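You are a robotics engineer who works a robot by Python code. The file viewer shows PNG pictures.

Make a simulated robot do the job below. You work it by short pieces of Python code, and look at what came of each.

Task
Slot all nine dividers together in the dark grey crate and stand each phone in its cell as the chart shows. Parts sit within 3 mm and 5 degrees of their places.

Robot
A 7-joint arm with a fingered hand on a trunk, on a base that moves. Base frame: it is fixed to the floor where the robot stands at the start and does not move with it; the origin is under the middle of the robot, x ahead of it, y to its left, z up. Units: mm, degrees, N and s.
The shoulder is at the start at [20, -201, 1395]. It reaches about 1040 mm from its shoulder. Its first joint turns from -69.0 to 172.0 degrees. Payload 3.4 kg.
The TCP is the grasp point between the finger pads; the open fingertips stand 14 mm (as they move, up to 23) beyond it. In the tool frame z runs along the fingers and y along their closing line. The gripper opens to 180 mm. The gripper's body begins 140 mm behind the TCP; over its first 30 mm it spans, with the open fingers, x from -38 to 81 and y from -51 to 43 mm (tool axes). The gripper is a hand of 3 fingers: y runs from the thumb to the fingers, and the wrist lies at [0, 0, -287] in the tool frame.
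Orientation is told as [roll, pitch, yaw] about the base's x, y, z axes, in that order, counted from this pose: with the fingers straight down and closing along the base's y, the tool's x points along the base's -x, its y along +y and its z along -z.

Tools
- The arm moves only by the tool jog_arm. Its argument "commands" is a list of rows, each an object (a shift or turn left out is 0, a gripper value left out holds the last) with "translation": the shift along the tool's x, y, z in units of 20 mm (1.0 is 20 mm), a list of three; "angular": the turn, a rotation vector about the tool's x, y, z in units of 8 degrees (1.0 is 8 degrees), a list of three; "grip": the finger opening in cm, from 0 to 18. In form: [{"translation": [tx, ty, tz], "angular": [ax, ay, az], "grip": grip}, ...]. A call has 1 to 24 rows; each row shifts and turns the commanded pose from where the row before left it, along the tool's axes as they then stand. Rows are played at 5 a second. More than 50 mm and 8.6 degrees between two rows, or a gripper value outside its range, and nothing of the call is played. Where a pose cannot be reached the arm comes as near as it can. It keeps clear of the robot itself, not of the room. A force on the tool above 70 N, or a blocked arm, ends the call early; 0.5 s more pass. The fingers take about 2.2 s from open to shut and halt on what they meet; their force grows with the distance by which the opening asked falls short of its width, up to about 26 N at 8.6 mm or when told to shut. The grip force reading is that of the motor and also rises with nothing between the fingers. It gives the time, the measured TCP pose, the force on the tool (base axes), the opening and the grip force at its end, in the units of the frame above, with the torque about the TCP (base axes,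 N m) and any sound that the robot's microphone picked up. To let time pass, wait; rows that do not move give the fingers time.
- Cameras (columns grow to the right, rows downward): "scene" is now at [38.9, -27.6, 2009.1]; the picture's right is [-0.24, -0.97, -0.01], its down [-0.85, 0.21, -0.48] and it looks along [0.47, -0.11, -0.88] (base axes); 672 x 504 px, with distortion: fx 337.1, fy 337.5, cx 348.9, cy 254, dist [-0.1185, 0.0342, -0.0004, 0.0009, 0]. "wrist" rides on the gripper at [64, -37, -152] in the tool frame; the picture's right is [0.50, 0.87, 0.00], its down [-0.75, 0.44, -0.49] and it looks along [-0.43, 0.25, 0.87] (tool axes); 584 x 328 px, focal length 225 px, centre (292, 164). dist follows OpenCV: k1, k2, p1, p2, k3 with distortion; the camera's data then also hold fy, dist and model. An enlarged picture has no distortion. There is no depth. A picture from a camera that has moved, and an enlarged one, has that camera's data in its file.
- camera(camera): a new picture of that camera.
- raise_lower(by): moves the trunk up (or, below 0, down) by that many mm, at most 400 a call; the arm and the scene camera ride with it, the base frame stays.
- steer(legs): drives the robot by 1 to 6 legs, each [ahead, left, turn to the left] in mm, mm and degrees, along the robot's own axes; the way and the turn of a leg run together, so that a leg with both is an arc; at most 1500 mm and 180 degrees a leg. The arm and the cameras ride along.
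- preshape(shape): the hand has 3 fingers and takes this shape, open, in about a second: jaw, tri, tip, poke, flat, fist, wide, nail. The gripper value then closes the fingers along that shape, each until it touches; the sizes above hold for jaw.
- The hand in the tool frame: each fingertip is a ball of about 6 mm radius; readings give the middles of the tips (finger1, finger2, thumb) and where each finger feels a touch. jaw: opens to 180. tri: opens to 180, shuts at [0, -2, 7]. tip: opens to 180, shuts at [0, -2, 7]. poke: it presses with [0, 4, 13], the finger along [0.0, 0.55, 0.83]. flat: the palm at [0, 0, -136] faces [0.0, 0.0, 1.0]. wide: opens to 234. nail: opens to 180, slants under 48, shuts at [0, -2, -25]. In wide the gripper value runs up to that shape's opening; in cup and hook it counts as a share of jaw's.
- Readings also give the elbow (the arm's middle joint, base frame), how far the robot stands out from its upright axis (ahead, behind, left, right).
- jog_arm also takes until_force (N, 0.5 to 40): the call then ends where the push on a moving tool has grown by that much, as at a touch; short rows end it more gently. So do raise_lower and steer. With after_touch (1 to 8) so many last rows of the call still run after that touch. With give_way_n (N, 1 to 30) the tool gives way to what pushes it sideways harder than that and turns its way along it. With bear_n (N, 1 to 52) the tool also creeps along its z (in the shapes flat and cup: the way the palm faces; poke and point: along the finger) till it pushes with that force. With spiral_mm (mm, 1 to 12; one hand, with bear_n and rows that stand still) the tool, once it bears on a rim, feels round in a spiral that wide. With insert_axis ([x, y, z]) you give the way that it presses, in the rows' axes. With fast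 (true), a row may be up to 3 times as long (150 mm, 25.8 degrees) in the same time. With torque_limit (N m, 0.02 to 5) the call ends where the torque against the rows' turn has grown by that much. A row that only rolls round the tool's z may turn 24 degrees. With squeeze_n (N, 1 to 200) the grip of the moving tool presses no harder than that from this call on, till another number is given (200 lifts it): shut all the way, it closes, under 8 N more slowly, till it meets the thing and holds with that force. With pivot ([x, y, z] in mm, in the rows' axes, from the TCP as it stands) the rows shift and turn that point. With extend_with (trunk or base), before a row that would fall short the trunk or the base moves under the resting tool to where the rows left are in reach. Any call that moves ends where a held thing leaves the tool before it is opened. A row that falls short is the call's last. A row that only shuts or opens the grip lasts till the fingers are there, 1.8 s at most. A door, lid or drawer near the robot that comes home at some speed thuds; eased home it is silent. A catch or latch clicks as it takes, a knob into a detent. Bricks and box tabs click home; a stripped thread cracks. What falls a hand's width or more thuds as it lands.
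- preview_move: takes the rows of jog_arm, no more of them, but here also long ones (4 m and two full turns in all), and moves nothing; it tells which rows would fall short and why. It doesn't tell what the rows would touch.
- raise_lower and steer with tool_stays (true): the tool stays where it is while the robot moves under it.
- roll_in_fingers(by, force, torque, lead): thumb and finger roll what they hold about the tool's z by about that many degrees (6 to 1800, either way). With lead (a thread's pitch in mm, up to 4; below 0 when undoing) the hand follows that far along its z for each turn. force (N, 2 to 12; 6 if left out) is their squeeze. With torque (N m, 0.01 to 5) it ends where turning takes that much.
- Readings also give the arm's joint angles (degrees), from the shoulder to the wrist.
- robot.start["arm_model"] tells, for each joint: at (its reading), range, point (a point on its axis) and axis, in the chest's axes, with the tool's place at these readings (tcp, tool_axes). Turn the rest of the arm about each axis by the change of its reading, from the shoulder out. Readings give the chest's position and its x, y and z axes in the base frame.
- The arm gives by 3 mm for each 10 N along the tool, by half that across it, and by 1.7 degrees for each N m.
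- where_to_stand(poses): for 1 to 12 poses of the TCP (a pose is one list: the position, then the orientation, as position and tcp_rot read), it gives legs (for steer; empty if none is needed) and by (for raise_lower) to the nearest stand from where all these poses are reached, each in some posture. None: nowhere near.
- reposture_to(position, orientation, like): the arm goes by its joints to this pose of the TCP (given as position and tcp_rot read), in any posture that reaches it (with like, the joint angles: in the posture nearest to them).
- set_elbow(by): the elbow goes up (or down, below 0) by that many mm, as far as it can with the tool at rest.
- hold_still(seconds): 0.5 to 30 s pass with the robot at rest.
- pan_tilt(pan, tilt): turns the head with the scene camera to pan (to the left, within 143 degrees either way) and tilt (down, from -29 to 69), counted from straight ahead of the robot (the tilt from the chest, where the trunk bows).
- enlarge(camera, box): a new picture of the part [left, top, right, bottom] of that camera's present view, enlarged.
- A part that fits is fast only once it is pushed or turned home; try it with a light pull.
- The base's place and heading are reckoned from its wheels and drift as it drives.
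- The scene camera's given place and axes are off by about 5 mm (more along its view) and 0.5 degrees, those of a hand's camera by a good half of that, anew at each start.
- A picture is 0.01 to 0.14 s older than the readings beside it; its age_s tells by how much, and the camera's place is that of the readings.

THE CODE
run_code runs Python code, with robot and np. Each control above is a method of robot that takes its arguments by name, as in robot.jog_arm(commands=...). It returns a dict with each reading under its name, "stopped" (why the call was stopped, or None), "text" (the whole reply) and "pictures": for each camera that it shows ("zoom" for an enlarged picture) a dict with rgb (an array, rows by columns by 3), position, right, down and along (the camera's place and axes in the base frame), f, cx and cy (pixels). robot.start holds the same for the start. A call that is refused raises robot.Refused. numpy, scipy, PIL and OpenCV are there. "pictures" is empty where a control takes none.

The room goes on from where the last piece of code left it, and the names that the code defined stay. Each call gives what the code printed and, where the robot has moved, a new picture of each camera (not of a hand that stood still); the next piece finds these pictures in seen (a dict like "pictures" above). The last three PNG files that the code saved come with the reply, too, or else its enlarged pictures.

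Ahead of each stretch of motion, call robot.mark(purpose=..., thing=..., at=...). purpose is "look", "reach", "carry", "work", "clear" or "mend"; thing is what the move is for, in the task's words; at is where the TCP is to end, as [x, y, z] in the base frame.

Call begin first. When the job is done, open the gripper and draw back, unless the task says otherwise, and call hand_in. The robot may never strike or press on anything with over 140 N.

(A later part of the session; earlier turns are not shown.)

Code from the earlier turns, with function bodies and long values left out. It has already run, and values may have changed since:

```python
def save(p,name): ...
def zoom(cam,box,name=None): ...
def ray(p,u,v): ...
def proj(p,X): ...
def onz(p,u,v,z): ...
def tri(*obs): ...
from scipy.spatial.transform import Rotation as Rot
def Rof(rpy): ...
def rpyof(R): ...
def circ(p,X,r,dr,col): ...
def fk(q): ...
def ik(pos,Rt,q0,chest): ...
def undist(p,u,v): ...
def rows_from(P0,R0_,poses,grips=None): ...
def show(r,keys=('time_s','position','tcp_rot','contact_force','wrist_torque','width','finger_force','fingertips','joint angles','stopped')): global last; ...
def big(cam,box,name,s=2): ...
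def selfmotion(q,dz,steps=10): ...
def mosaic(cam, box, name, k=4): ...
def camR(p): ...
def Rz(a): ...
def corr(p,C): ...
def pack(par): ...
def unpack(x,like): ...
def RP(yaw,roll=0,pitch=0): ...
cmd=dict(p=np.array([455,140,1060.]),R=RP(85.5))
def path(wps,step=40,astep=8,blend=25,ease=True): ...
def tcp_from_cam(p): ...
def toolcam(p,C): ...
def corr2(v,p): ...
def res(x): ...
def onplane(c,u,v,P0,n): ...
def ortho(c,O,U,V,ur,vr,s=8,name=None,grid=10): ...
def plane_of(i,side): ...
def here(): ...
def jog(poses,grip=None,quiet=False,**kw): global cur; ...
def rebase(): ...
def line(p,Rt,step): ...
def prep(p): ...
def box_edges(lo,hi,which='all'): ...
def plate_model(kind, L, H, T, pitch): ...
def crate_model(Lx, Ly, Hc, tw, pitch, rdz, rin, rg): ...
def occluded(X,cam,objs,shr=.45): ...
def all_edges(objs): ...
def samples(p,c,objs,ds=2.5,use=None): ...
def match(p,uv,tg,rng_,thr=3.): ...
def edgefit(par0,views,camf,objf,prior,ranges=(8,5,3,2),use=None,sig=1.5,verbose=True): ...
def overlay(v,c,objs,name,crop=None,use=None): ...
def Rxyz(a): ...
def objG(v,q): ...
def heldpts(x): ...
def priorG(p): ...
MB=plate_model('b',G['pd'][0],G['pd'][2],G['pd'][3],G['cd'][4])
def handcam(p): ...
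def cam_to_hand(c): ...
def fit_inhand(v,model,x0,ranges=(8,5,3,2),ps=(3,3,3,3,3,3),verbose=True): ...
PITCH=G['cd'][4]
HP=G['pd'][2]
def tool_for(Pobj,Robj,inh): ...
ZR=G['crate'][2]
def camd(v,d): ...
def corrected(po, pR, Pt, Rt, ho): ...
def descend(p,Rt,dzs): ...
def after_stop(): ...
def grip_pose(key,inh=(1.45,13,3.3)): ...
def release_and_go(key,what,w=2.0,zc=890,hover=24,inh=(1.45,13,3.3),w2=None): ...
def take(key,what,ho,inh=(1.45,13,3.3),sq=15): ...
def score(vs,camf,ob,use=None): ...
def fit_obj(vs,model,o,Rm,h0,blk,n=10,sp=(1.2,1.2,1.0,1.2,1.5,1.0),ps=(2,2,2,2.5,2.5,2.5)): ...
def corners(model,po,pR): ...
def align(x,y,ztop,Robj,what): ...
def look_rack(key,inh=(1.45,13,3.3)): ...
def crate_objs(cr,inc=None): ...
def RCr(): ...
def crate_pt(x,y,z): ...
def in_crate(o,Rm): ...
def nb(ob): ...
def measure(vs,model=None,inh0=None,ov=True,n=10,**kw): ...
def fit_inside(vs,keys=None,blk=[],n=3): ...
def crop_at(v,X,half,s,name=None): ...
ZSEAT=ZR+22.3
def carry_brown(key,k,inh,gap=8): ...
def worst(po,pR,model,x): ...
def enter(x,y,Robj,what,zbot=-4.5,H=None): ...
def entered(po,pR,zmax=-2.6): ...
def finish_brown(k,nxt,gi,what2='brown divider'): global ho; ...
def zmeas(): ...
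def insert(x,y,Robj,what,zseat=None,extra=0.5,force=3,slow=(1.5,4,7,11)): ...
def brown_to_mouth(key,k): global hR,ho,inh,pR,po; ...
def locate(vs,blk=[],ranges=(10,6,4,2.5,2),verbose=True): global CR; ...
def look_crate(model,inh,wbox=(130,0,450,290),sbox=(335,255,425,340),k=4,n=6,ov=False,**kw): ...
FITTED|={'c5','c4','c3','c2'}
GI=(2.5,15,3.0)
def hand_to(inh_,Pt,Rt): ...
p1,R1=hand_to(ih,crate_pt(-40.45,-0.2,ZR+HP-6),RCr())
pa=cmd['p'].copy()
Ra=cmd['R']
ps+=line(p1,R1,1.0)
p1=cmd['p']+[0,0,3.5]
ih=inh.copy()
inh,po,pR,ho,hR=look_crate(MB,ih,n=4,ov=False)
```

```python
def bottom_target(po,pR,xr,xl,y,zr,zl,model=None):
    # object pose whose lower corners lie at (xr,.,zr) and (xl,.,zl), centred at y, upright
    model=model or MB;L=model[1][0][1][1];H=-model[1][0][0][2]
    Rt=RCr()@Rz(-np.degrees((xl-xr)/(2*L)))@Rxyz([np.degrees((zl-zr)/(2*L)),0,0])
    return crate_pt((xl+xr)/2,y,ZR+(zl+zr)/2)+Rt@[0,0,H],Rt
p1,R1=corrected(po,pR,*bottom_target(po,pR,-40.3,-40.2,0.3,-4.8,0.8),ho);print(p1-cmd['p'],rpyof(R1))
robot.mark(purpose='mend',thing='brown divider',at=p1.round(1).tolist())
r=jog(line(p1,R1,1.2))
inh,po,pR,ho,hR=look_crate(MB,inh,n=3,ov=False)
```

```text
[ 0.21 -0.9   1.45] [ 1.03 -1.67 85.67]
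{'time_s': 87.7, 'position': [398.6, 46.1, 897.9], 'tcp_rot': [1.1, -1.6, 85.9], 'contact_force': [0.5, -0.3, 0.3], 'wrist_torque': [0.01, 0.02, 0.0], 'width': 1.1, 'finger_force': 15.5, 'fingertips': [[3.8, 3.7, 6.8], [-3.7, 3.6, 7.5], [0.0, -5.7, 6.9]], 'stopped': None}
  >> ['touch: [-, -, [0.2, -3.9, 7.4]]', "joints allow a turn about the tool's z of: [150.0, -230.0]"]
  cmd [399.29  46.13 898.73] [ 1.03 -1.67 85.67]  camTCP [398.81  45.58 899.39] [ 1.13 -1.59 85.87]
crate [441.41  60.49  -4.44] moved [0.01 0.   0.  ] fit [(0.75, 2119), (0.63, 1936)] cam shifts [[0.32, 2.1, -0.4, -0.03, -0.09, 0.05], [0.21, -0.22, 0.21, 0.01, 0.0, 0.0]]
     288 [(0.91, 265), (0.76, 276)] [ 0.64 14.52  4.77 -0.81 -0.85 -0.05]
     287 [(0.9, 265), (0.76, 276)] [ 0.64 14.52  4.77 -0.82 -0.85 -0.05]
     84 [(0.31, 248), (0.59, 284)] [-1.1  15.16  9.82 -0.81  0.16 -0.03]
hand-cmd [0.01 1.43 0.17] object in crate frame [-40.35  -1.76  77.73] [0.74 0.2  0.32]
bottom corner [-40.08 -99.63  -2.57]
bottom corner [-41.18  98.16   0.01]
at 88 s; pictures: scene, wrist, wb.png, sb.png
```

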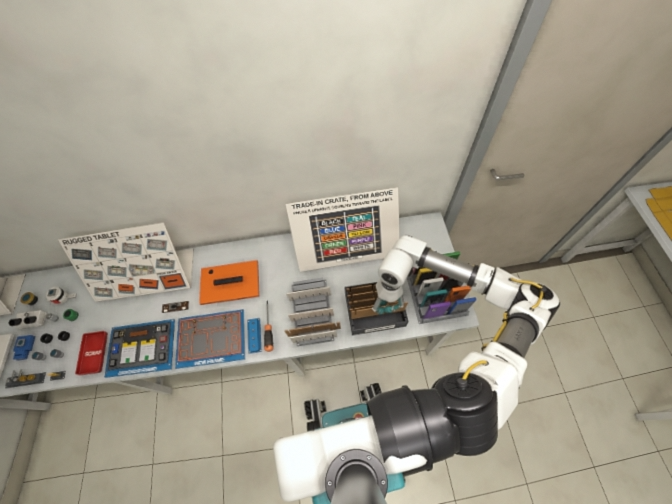

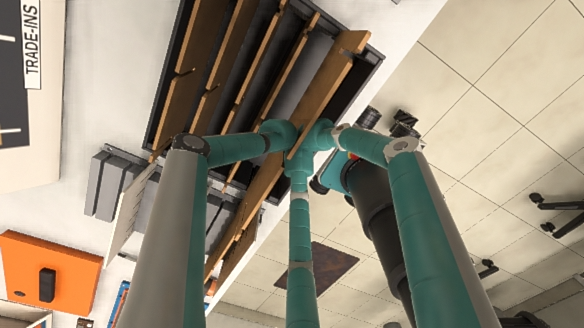

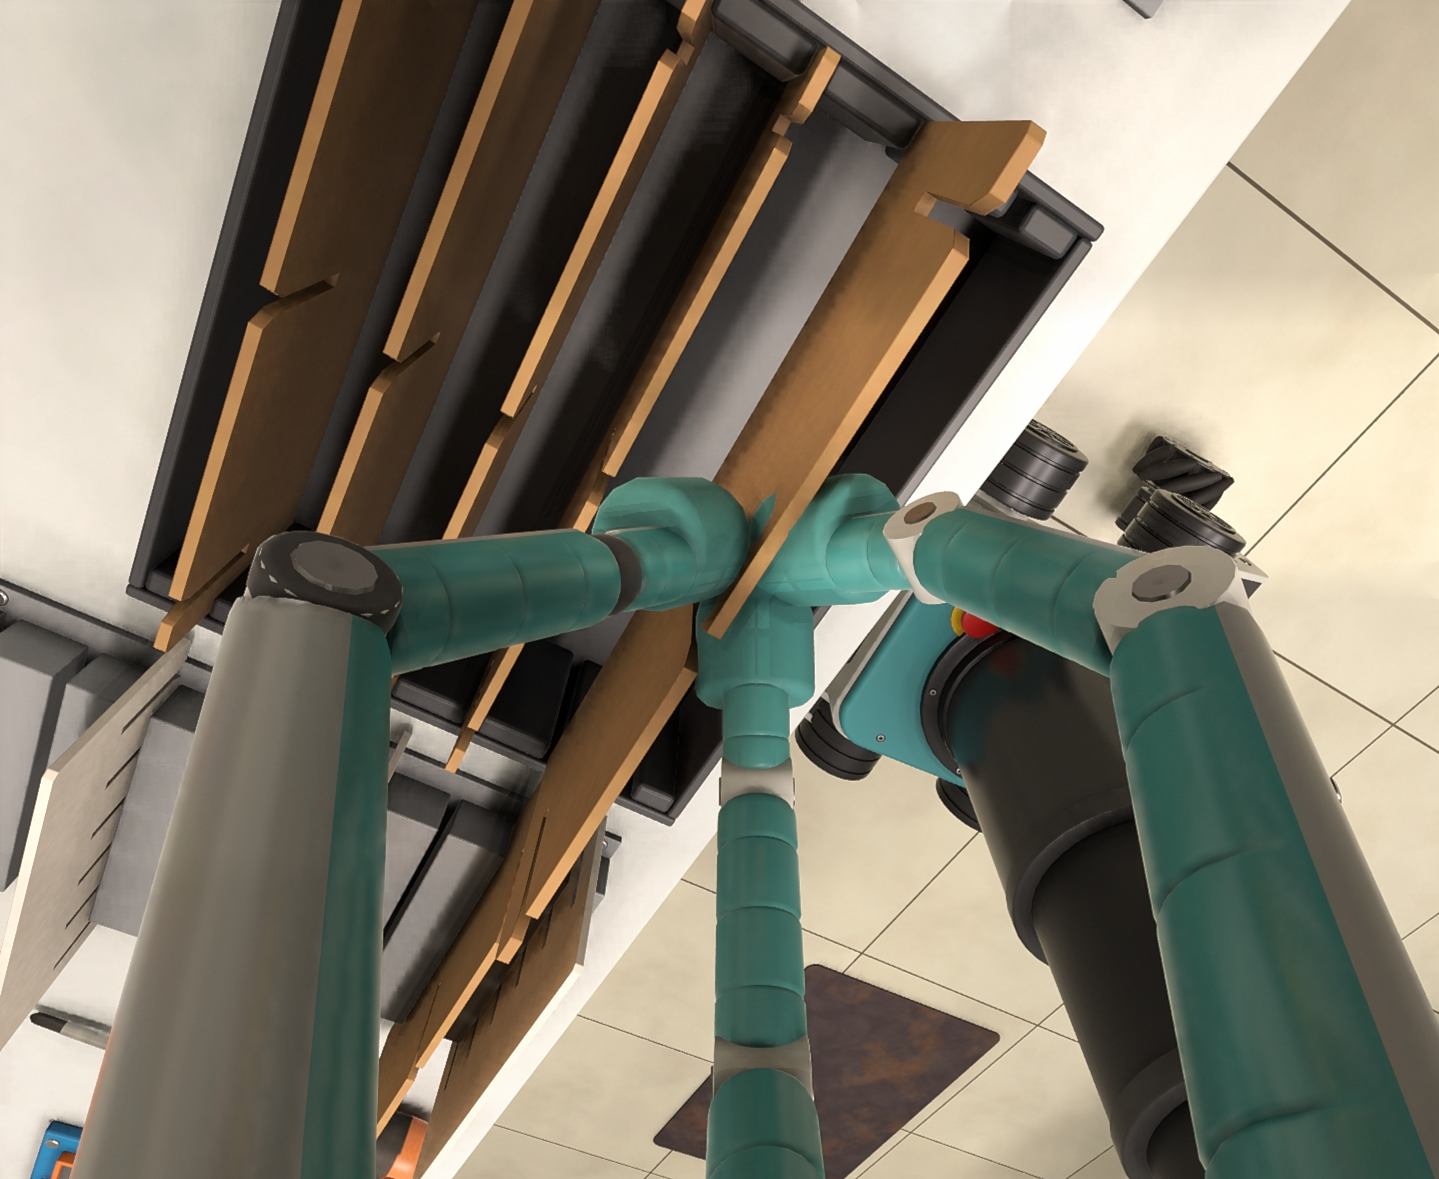

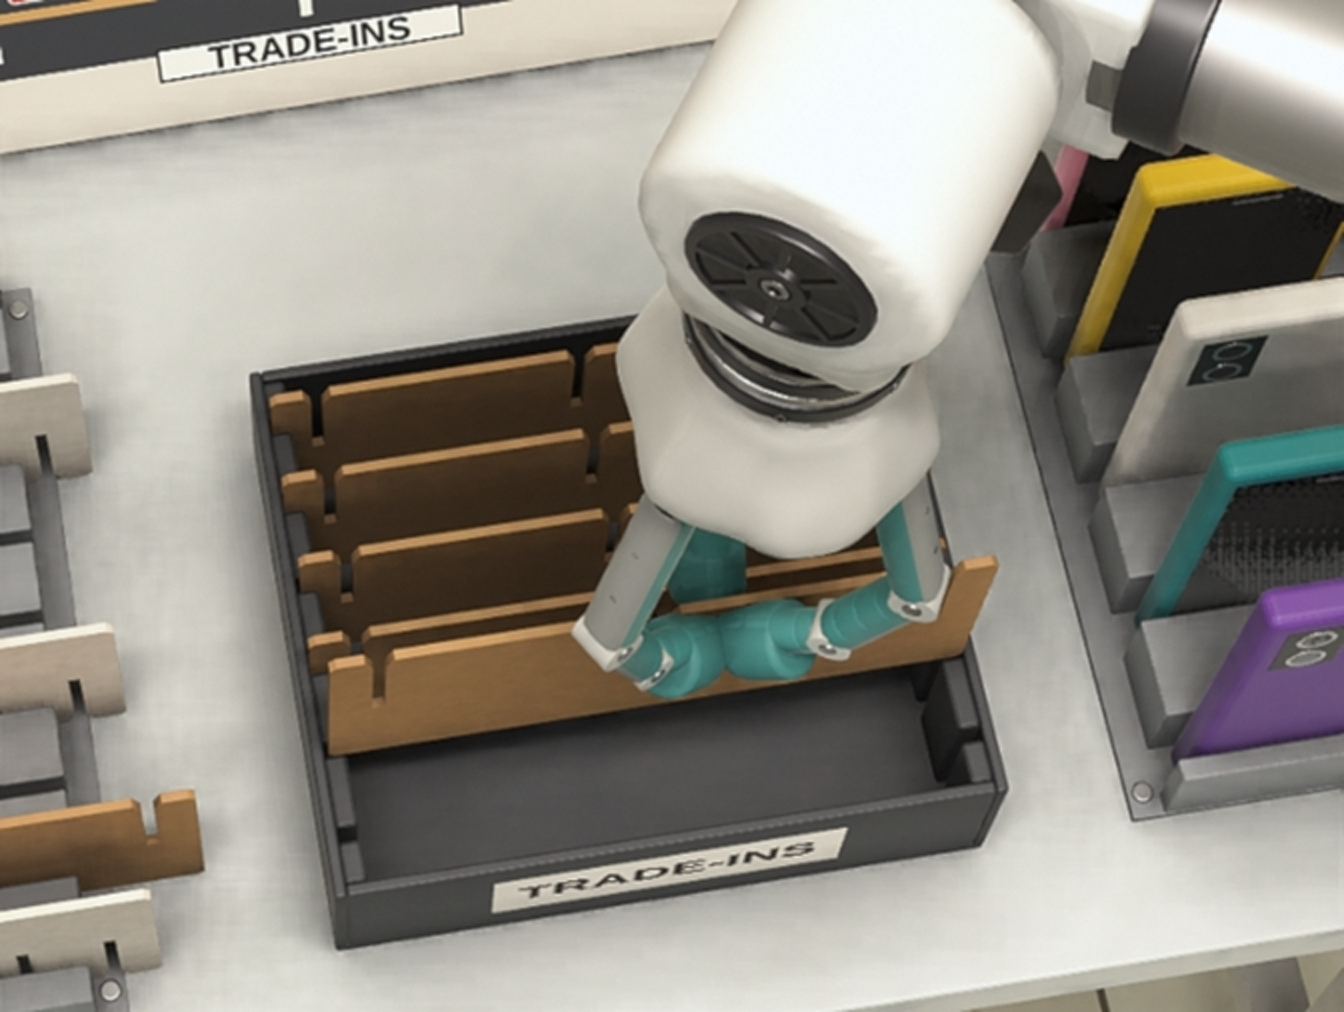

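```python
p1,R1=corrected(po,pR,*bottom_target(po,pR,-40.3,-40.15,-0.1,-2.8,-0.3),ho);print(p1-cmd['p'],rpyof(R1))
robot.mark(purpose='mend',thing='brown divider',at=p1.round(1).tolist())
r=jog(line(p1,R1,1.2))
inh,po,pR,ho,hR=look_crate(MB,inh,n=3,ov=False)
```

```text
[ 0.11  0.66 -0.27] [ 0.83 -1.65 85.31]
{'time_s': 88.2, 'position': [401.0, 47.8, 897.4], 'tcp_rot': [1.1, -1.8, 85.4], 'contact_force': [1.4, 0.6, -0.4], 'wrist_torque': [0.0, -0.01, 0.02], 'width': 1.1, 'finger_force': 15.0, 'fingertips': [[3.8, 3.7, 6.8], [-3.7, 3.6, 7.5], [0.0, -5.7, 6.9]], 'stopped': None}
  >> ['touch: [-, -, [0.2, -2.9, 7.0]]', "joints allow a turn about the tool's z of: [140.0, -230.0]"]
  cmd [399.39  46.79 898.46] [ 0.83 -1.65 85.31]  camTCP [400.54  46.76 898.08] [ 1.11 -1.59 85.42]
crate [441.41  60.49  -4.44] moved [-0. -0.  0.] fit [(0.81, 2025), (0.63, 1939)] cam shifts [[-0.71, 1.72, 0.72, 0.03, -0.0, 0.04], [0.28, -0.24, 0.2, 0.01, 0.0, 0.01]]
     303 [(0.92, 263), (0.8, 278)] [ 0.63 14.69  4.56 -1.72 -0.87  0.01]
     302 [(0.92, 263), (0.8, 278)] [ 0.63 14.69  4.56 -1.72 -0.88  0.01]
     53 [(0.35, 269), (0.45, 274)] [ 1.49 14.21  2.38  0.25 -1.18  0.71]
hand-cmd [0.39 1.73 0.36] object in crate frame [-39.83  -0.6   77.47] [-0.1   0.23 -0.08]
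bottom corner [-40.28 -99.65  -1.38]
bottom corner [-40.02  98.17  -1.73]
at 88 s; pictures: scene, wrist, wb.png, sb.png
```

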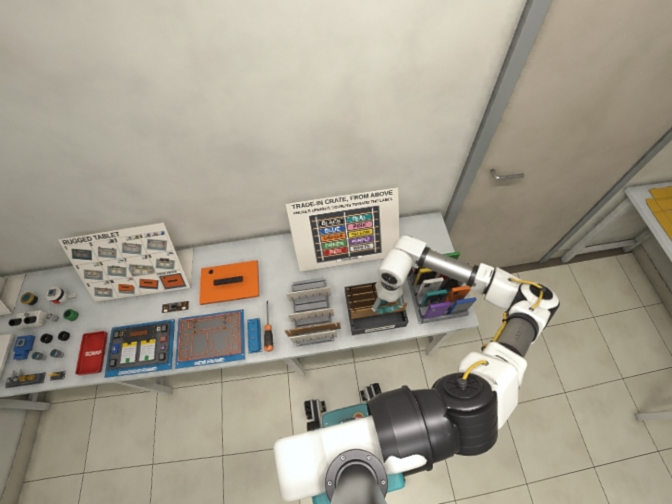

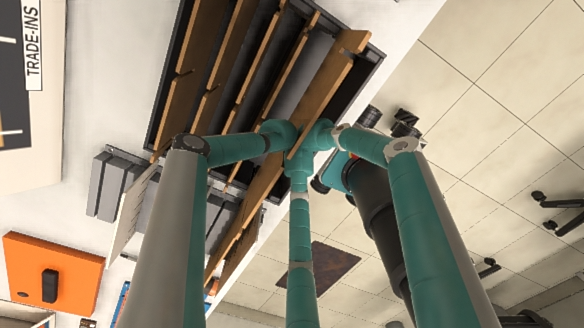

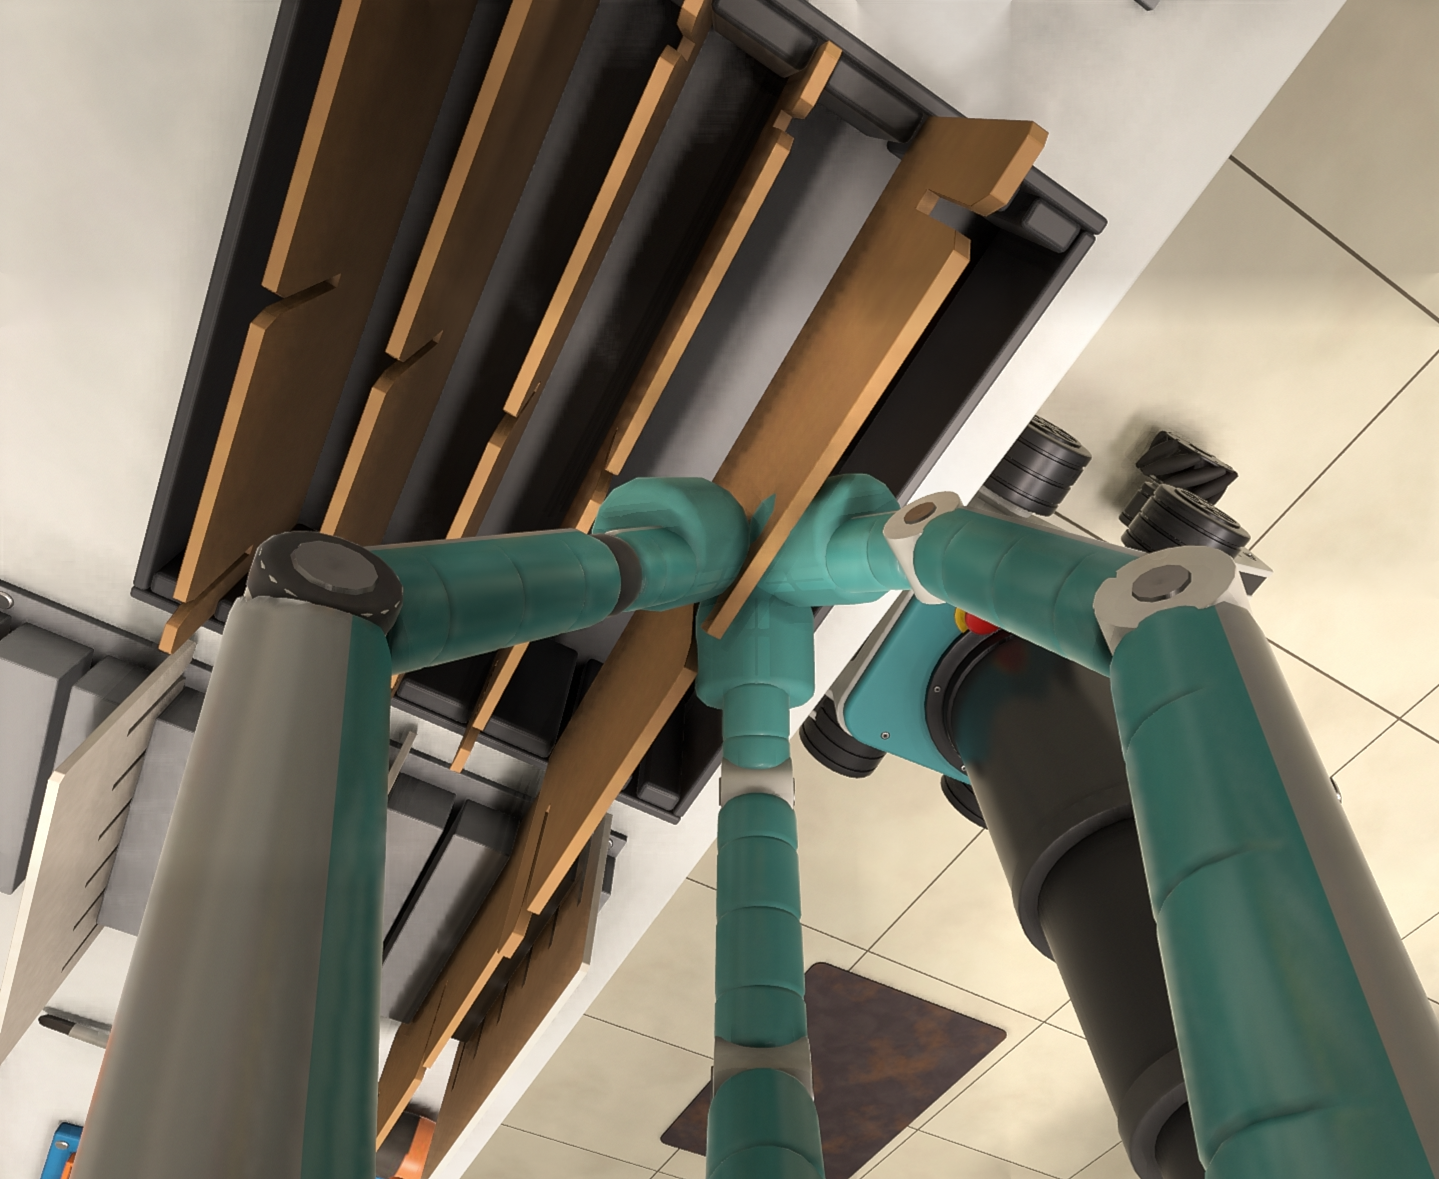

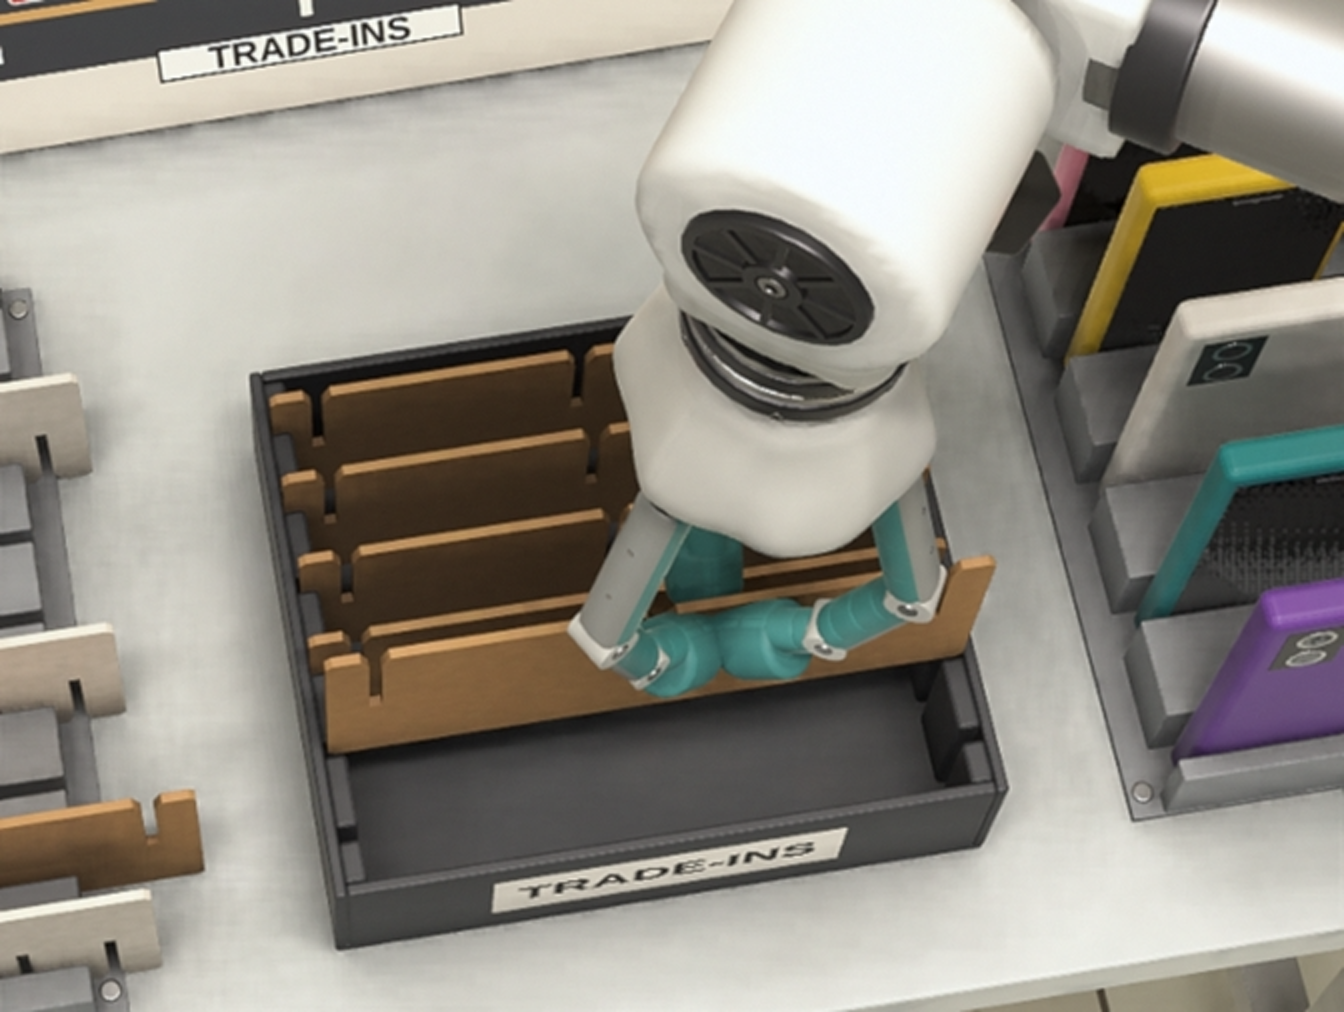

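```python
def insert(x,y,Robj,what,zseat=None,extra=0.5,force=3,slow=(1.5,4,7,11)):
    zseat=ZSEAT if zseat is None else zseat;z0=zmeas()
    p1,R1=corrected(po,pR,crate_pt(x,y,po[2]),Robj,ho);D=po[2]-zseat+extra
    dz=list(slow)+list(np.linspace(slow[-1],D-5,6)[1:])+[D-2,D]
    a=Rot.from_matrix(cmd['R'].T@R1).as_rotvec();ps=[]
    for d in dz:
        s=float(np.clip((d-4)/25,0,1));ps.append((cmd['p']+(p1-cmd['p'])*s-[0,0,d],cmd['R']@Rot.from_rotvec(a*s).as_matrix()))
    robot.mark(purpose='carry',thing=what,at=(p1-[0,0,D]).round(1).tolist())
    r=jog(ps,until_force=force)
    if r['stopped']: after_stop()
    left=D-extra-(z0-zmeas());print('left to go',left)
    return left if r['stopped'] else 0
finish_brown(1,'r2',GI)
```

```text
{'time_s': 91.1, 'position': [397.9, 48.5, 841.8], 'tcp_rot': [0.9, -1.6, 85.4], 'contact_force': [0.1, -0.6, 1.2], 'wrist_torque': [-0.01, 0.0, 0.03], 'width': 1.1, 'finger_force': 15.1, 'fingertips': [[3.8, 3.7, 6.8], [-3.7, 3.6, 7.5], [0.0, -5.7, 6.9]], 'stopped': None}
  >> ['touch: [-, -, [0.1, -3.0, 6.7]]', "joints allow a turn about the tool's z of: [160.0, -230.0]"]
  cmd [398.91  47.43 842.77] [ 0.6  -1.76 85.39]  camTCP [398.89  48.29 842.88] [ 0.74 -1.64 85.44]
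left to go -0.23232646858821226
{'time_s': 92.4, 'position': [398.0, 48.6, 841.3], 'tcp_rot': [0.6, -1.6, 85.4], 'contact_force': [0.3, -0.3, -1.3], 'wrist_torque': [-0.03, 0.01, 0.02], 'width': 14.4, 'finger_force': 0.1, 'fingertips': [[10.3, 7.1, 8.2], [-12.1, 7.6, 7.3], [0.1, -12.9, 6.7]], 'stopped': None}
  >> ['mean force: [-0.06, -0.08, 0.77]', "joints allow a turn about the tool's z of: [160.0, -230.0]"]
  cmd [398.91  47.43 842.77] [ 0.6  -1.76 85.39]  camTCP [399.    48.41 842.37] [ 0.7  -1.65 85.44]
{'time_s': 94.9, 'position': [402.9, 285.9, 866.2], 'tcp_rot': [0.4, -0.2, 85.6], 'contact_force': [0.3, -0.2, -0.2], 'wrist_torque': [-0.02, 0.02, 0.0], 'width': 14.3, 'finger_force': 0.2, 'fingertips': [[10.3, 7.1, 8.2], [-12.1, 7.6, 7.3], [0.1, -12.9, 6.7]], 'stopped': None}
  >> ["joints allow a turn about the tool's z of: [130.0, -250.0]"]
  cmd [403.47 286.86 866.37] [ 0.    0.   85.57]  camTCP [402.42 286.49 866.98] [ 0.48 -0.06 85.45]
crate [441.68  60.27  -4.42] moved [ 0.27 -0.21  0.02] fit [(0.84, 686)] cam shifts [[-0.16, -0.33, 0.11, 0.01, 0.01, 0.01]]
hand-cmd [-1.24 -0.69  0.74] to go [  0.54   2.39 -23.84]
at 95 s; pictures: scene, wrist, wa.png, sc.png
```

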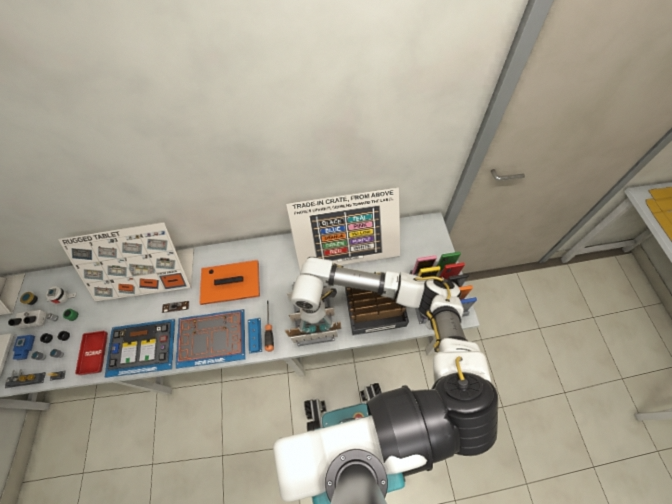

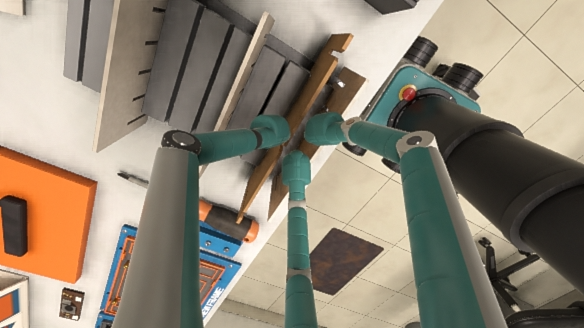

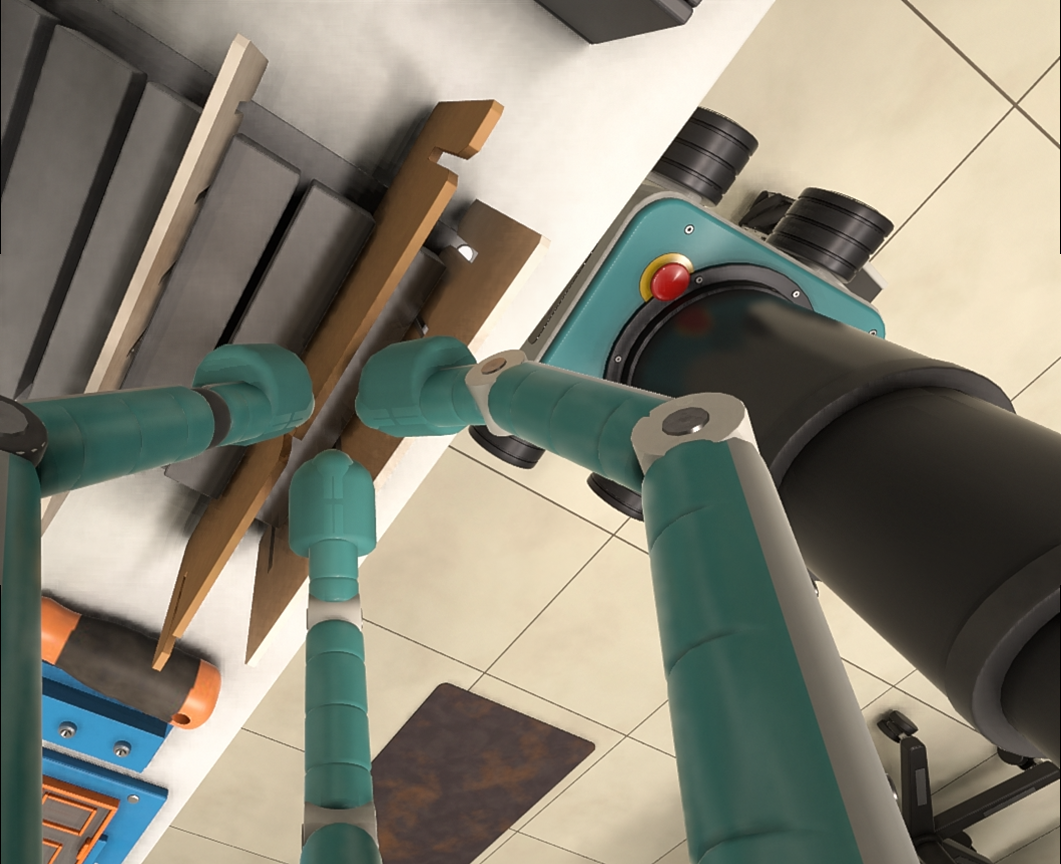

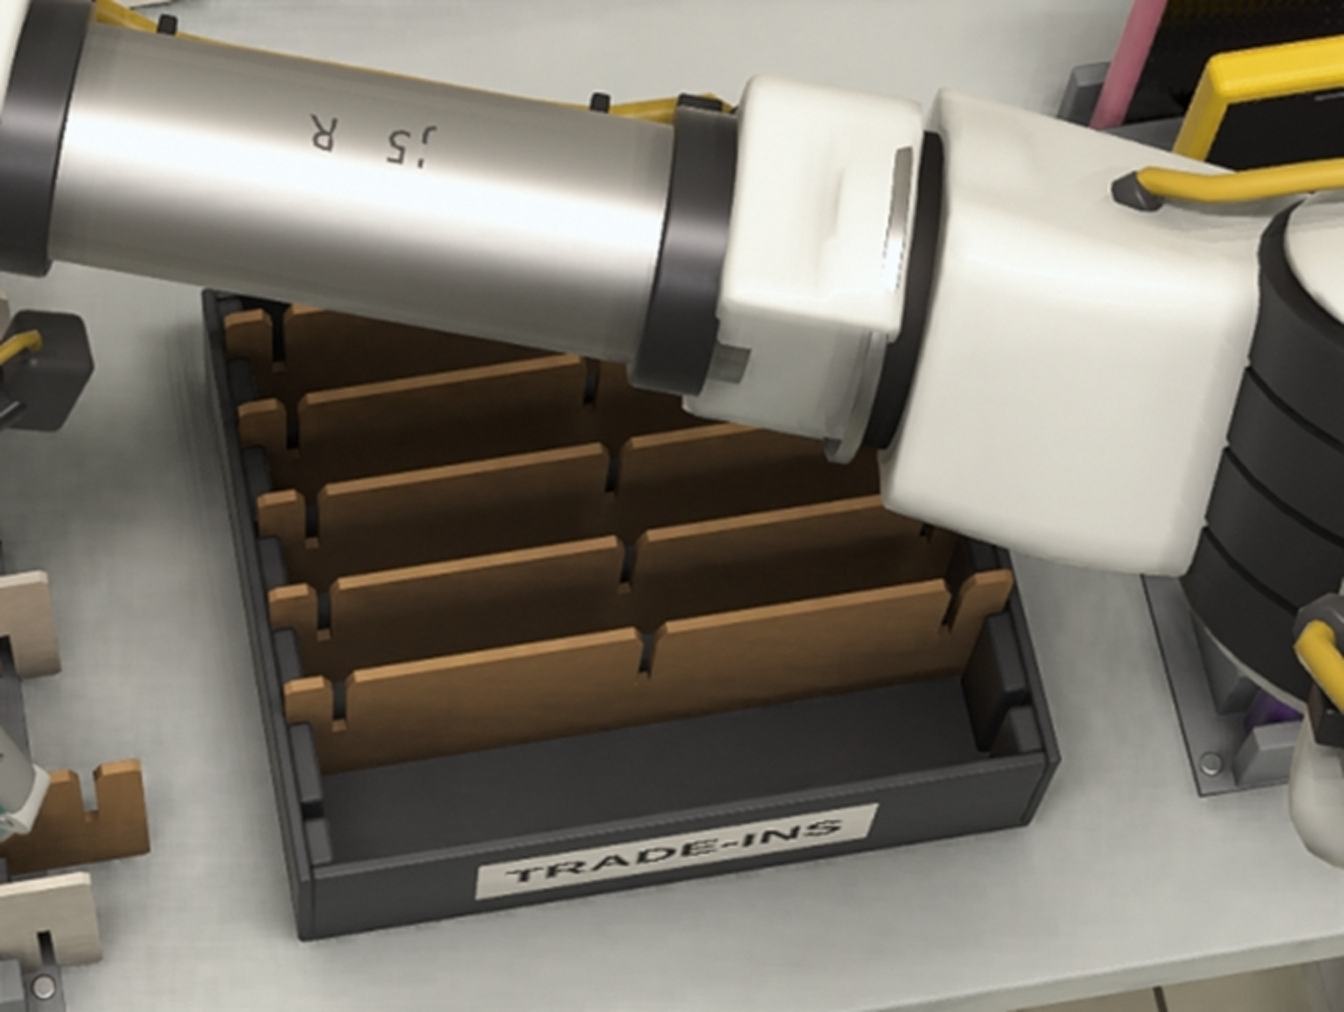

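```python
def mouth(x,what='brown divider',y=0.0,z0=1.8):
    global inh,po,pR,ho,hR
    for z in (z0,0.3,-0.6):
        p1,R1=corrected(po,pR,*bottom_target(po,pR,x,x,y,z,z),ho);print('shift',p1-cmd['p'],rpyof(R1))
        robot.mark(purpose='carry',thing=what,at=p1.round(1).tolist())
        jog(line(p1,R1,4))
        inh,po,pR,ho,hR=look_crate(MB,inh,n=3,ov=False);e=worst(po,pR,MB,x);print('err',e)
        if e[0]<.33 and e[1]<.65: return True
    return False
if take('r2','brown divider',ho,inh=GI):
    inh=np.array([1.1,15,3.6,-1.9,-1.0,0.0])
    carry_brown('r2',0,inh)
    inh,po,pR,ho,hR=look_crate(MB,inh,n=8,ov=False)
    print(mouth(-2.5*PITCH-.05))
```

```text
{'time_s': 96.3, 'position': [405.1, 287.8, 842.1], 'tcp_rot': [0.4, -0.2, 85.6], 'contact_force': [-0.4, -0.7, 0.0], 'wrist_torque': [-0.01, -0.01, 0.02], 'width': 14.3, 'finger_force': 0.2, 'fingertips': [[10.3, 7.1, 8.2], [-12.1, 7.6, 7.3], [0.1, -12.9, 6.7]], 'stopped': None}
  >> ["joints allow a turn about the tool's z of: [130.0, -250.0]"]
  cmd [404.   289.25 842.53] [ 0.    0.   85.57]  camTCP [404.74 289.58 841.39] [ 0.56 -0.11 85.53]
{'time_s': 97.4, 'position': [405.2, 287.6, 841.8], 'tcp_rot': [0.3, -0.2, 85.5], 'contact_force': [0.3, 0.2, -0.2], 'wrist_torque': [0.01, 0.04, -0.06], 'width': 4.0, 'finger_force': 15.1, 'fingertips': [[3.8, 4.2, 5.4], [-3.9, 3.9, 6.2], [0.4, -6.9, 7.3]], 'stopped': None}
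  >> ['mean force: [-0.28, 0.15, 0.1]', 'touch: [[2.4, 0.9, 6.0], [-1.7, 1.7, 6.7], [0.8, -3.3, 6.3]]', "joints allow a turn about the tool's z of: [130.0, -250.0]"]
  cmd [404.   289.25 842.53] [ 0.    0.   85.57]  camTCP [404.95 289.38 841.06] [ 0.53 -0.1  85.5 ]
{'time_s': 101.0, 'position': [371.6, 48.3, 908.1], 'tcp_rot': [1.2, -1.6, 85.5], 'contact_force': [1.0, -0.4, -0.5], 'wrist_torque': [-0.04, 0.01, -0.02], 'width': 3.5, 'finger_force': 14.7, 'fingertips': [[3.8, 4.2, 5.4], [-3.9, 3.9, 6.2], [0.2, -6.6, 6.2]], 'stopped': None}
  >> ['touch: [-, -, [0.0, -2.7, 5.5]]', "joints allow a turn about the tool's z of: [120.0, -230.0]"]
  cmd [372.37  49.6  908.06] [ 0.75 -1.92 85.58]  camTCP [371.62  48.11 909.55] [ 1.13 -1.64 85.55]
crate [441.41  60.5   -4.44] moved [-0.27  0.22 -0.02] fit [(0.62, 1750), (0.57, 1931)] cam shifts [[0.62, 1.25, -0.64, 0.05, 0.01, -0.05], [0.42, -0.2, 0.1, 0.01, 0.0, 0.0]]
     257 [(0.8, 265), (0.74, 284)] [ 1.65 15.52  4.96 -1.68  0.56 -0.23]
     257 [(0.8, 265), (0.74, 284)] [ 1.66 15.52  4.96 -1.68  0.56 -0.23]
     257 [(0.8, 265), (0.74, 284)] [ 1.66 15.52  4.96 -1.68  0.56 -0.22]
hand-cmd [-0.1  -0.07  0.92] object in crate frame [-66.32  -0.91  88.04] [ 0.01  1.71 -0.23]
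bottom corner [-69.07 -99.8    9.04]
bottom corner [-68.28  98.02   9.07]
shift [-0.44  0.94 -7.27] [-0.96 -1.9  85.87]
{'time_s': 101.8, 'position': [372.8, 48.2, 901.2], 'tcp_rot': [-0.6, -1.8, 85.9], 'contact_force': [-0.1, -0.3, -0.6], 'wrist_torque': [-0.03, 0.0, 0.02], 'width': 3.5, 'finger_force': 15.3, 'fingertips': [[3.8, 4.2, 5.4], [-3.9, 3.9, 6.2], [0.2, -6.6, 6.2]], 'stopped': None}
  >> ['touch: [-, -, [0.4, -3.9, 5.6]]', "joints allow a turn about the tool's z of: [120.0, -230.0]"]
  cmd [371.94  50.54 900.8 ] [-0.96 -1.9  85.87]  camTCP [373.25  49.72 900.18] [-0.68 -1.82 85.97]
crate [441.42  60.52  -4.45] moved [ 0.    0.02 -0.01] fit [(0.62, 1690), (0.56, 1935)] cam shifts [[-0.37, 0.17, 1.2, 0.04, -0.02, -0.02], [0.41, -0.2, -0.02, 0.01, 0.01, -0.0]]
     251 [(0.85, 265), (0.68, 274)] [ 1.63 15.55  4.92 -1.75  0.52 -0.2 ]
     251 [(0.85, 265), (0.68, 274)] [ 1.63 15.55  4.92 -1.75  0.52 -0.21]
     251 [(0.85, 265), (0.68, 274)] [ 1.63 15.55  4.92 -1.76  0.52 -0.2 ]
hand-cmd [ 1.02 -0.54  0.62] object in crate frame [-65.97  -0.4   80.55] [ 0.11 -0.17  0.2 ]
bottom corner [-65.39 -99.15   1.33]
bottom corner [-66.08  98.66   1.72]
err (np.float64(1.6592615512927154), np.float64(0.24600774248407475))
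shift [-1.12  0.48 -1.19] [-0.78 -1.79 85.67]
{'time_s': 102.4, 'position': [370.9, 49.8, 899.4], 'tcp_rot': [-0.6, -1.8, 85.6], 'contact_force': [0.5, -0.2, -0.1], 'wrist_torque': [-0.01, 0.01, 0.05], 'width': 3.5, 'finger_force': 15.2, 'fingertips': [[3.8, 4.2, 5.4], [-3.9, 3.9, 6.2], [0.2, -6.6, 6.2]], 'stopped': None}
  >> ['touch: [-, -, [-0.1, -2.9, 6.1]]', "joints allow a turn about the tool's z of: [120.0, -230.0]"]
  cmd [370.82  51.03 899.6 ] [-0.78 -1.79 85.67]  camTCP [372.46  50.08 899.44] [-0.66 -1.78 85.65]
crate [441.41  60.51  -4.45] moved [-0.01 -0.01  0.  ] fit [(0.62, 1690), (0.56, 1935)] cam shifts [[-0.15, 1.2, 0.51, 0.09, -0.07, -0.03], [0.44, -0.18, 0.06, 0.02, 0.0, -0.0]]
     254 [(0.85, 266), (0.68, 277)] [ 1.63 15.53  4.92 -1.79  0.52 -0.23]
     254 [(0.86, 266), (0.68, 277)] [ 1.63 15.54  4.93 -1.8   0.51 -0.23]
     253 [(0.85, 266), (0.68, 277)] [ 1.63 15.54  4.92 -1.79  0.52 -0.23]
hand-cmd [1.71 0.51 0.42] object in crate frame [-66.43   1.08  79.15] [ 0.09 -0.19 -0.16]
bottom corner [-66.43 -97.71  -0.02]
bottom corner [-65.9  100.1    0.28]
err (np.float64(1.1564741951180366), np.float64(1.1962001089283163))
shift [-0.68 -1.04 -0.7 ] [-0.59 -1.7  85.82]
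{'time_s': 102.9, 'position': [370.7, 48.9, 897.7], 'tcp_rot': [-0.6, -1.8, 85.5], 'contact_force': [-0.4, 1.7, -0.3], 'wrist_torque': [0.02, -0.03, 0.02], 'width': 3.5, 'finger_force': 15.1, 'fingertips': [[3.8, 4.2, 5.4], [-3.9, 3.9, 6.2], [0.2, -6.6, 6.2]], 'stopped': None}
  >> ['touch: [-, -, [-0.7, -2.3, 7.0]]', "joints allow a turn about the tool's z of: [120.0, -230.0]"]
  cmd [370.14  49.99 898.9 ] [-0.59 -1.7  85.82]  camTCP [371.34  48.9  897.34] [-0.64 -1.77 85.4 ]
crate [441.38  60.51  -4.46] moved [-0.03  0.   -0.  ] fit [(0.62, 1701), (0.57, 1933)] cam shifts [[0.07, 1.26, 1.33, 0.09, -0.08, 0.09], [0.47, -0.13, 0.06, 0.02, 0.0, -0.0]]
     246 [(0.82, 265), (0.69, 276)] [ 1.62 15.53  4.91 -1.82  0.55 -0.23]
     245 [(0.82, 265), (0.69, 276)] [ 1.62 15.53  4.91 -1.81  0.54 -0.23]
     78 [(0.38, 271), (0.5, 279)] [ 4.68 15.3   5.14 -1.71  2.95 -0.3 ]
hand-cmd [ 1.37  0.36 -0.17] object in crate frame [-67.3   -0.2   77.85] [ 0.05 -0.16 -0.29]
bottom corner [-67.59 -99.04  -1.25]
bottom corner [-66.58  98.77  -1.08]
err (np.float64(0.5316562213272533), np.float64(0.13461422153953606))
False
at 103 s; pictures: scene, wrist, wb.png, sb.png
```

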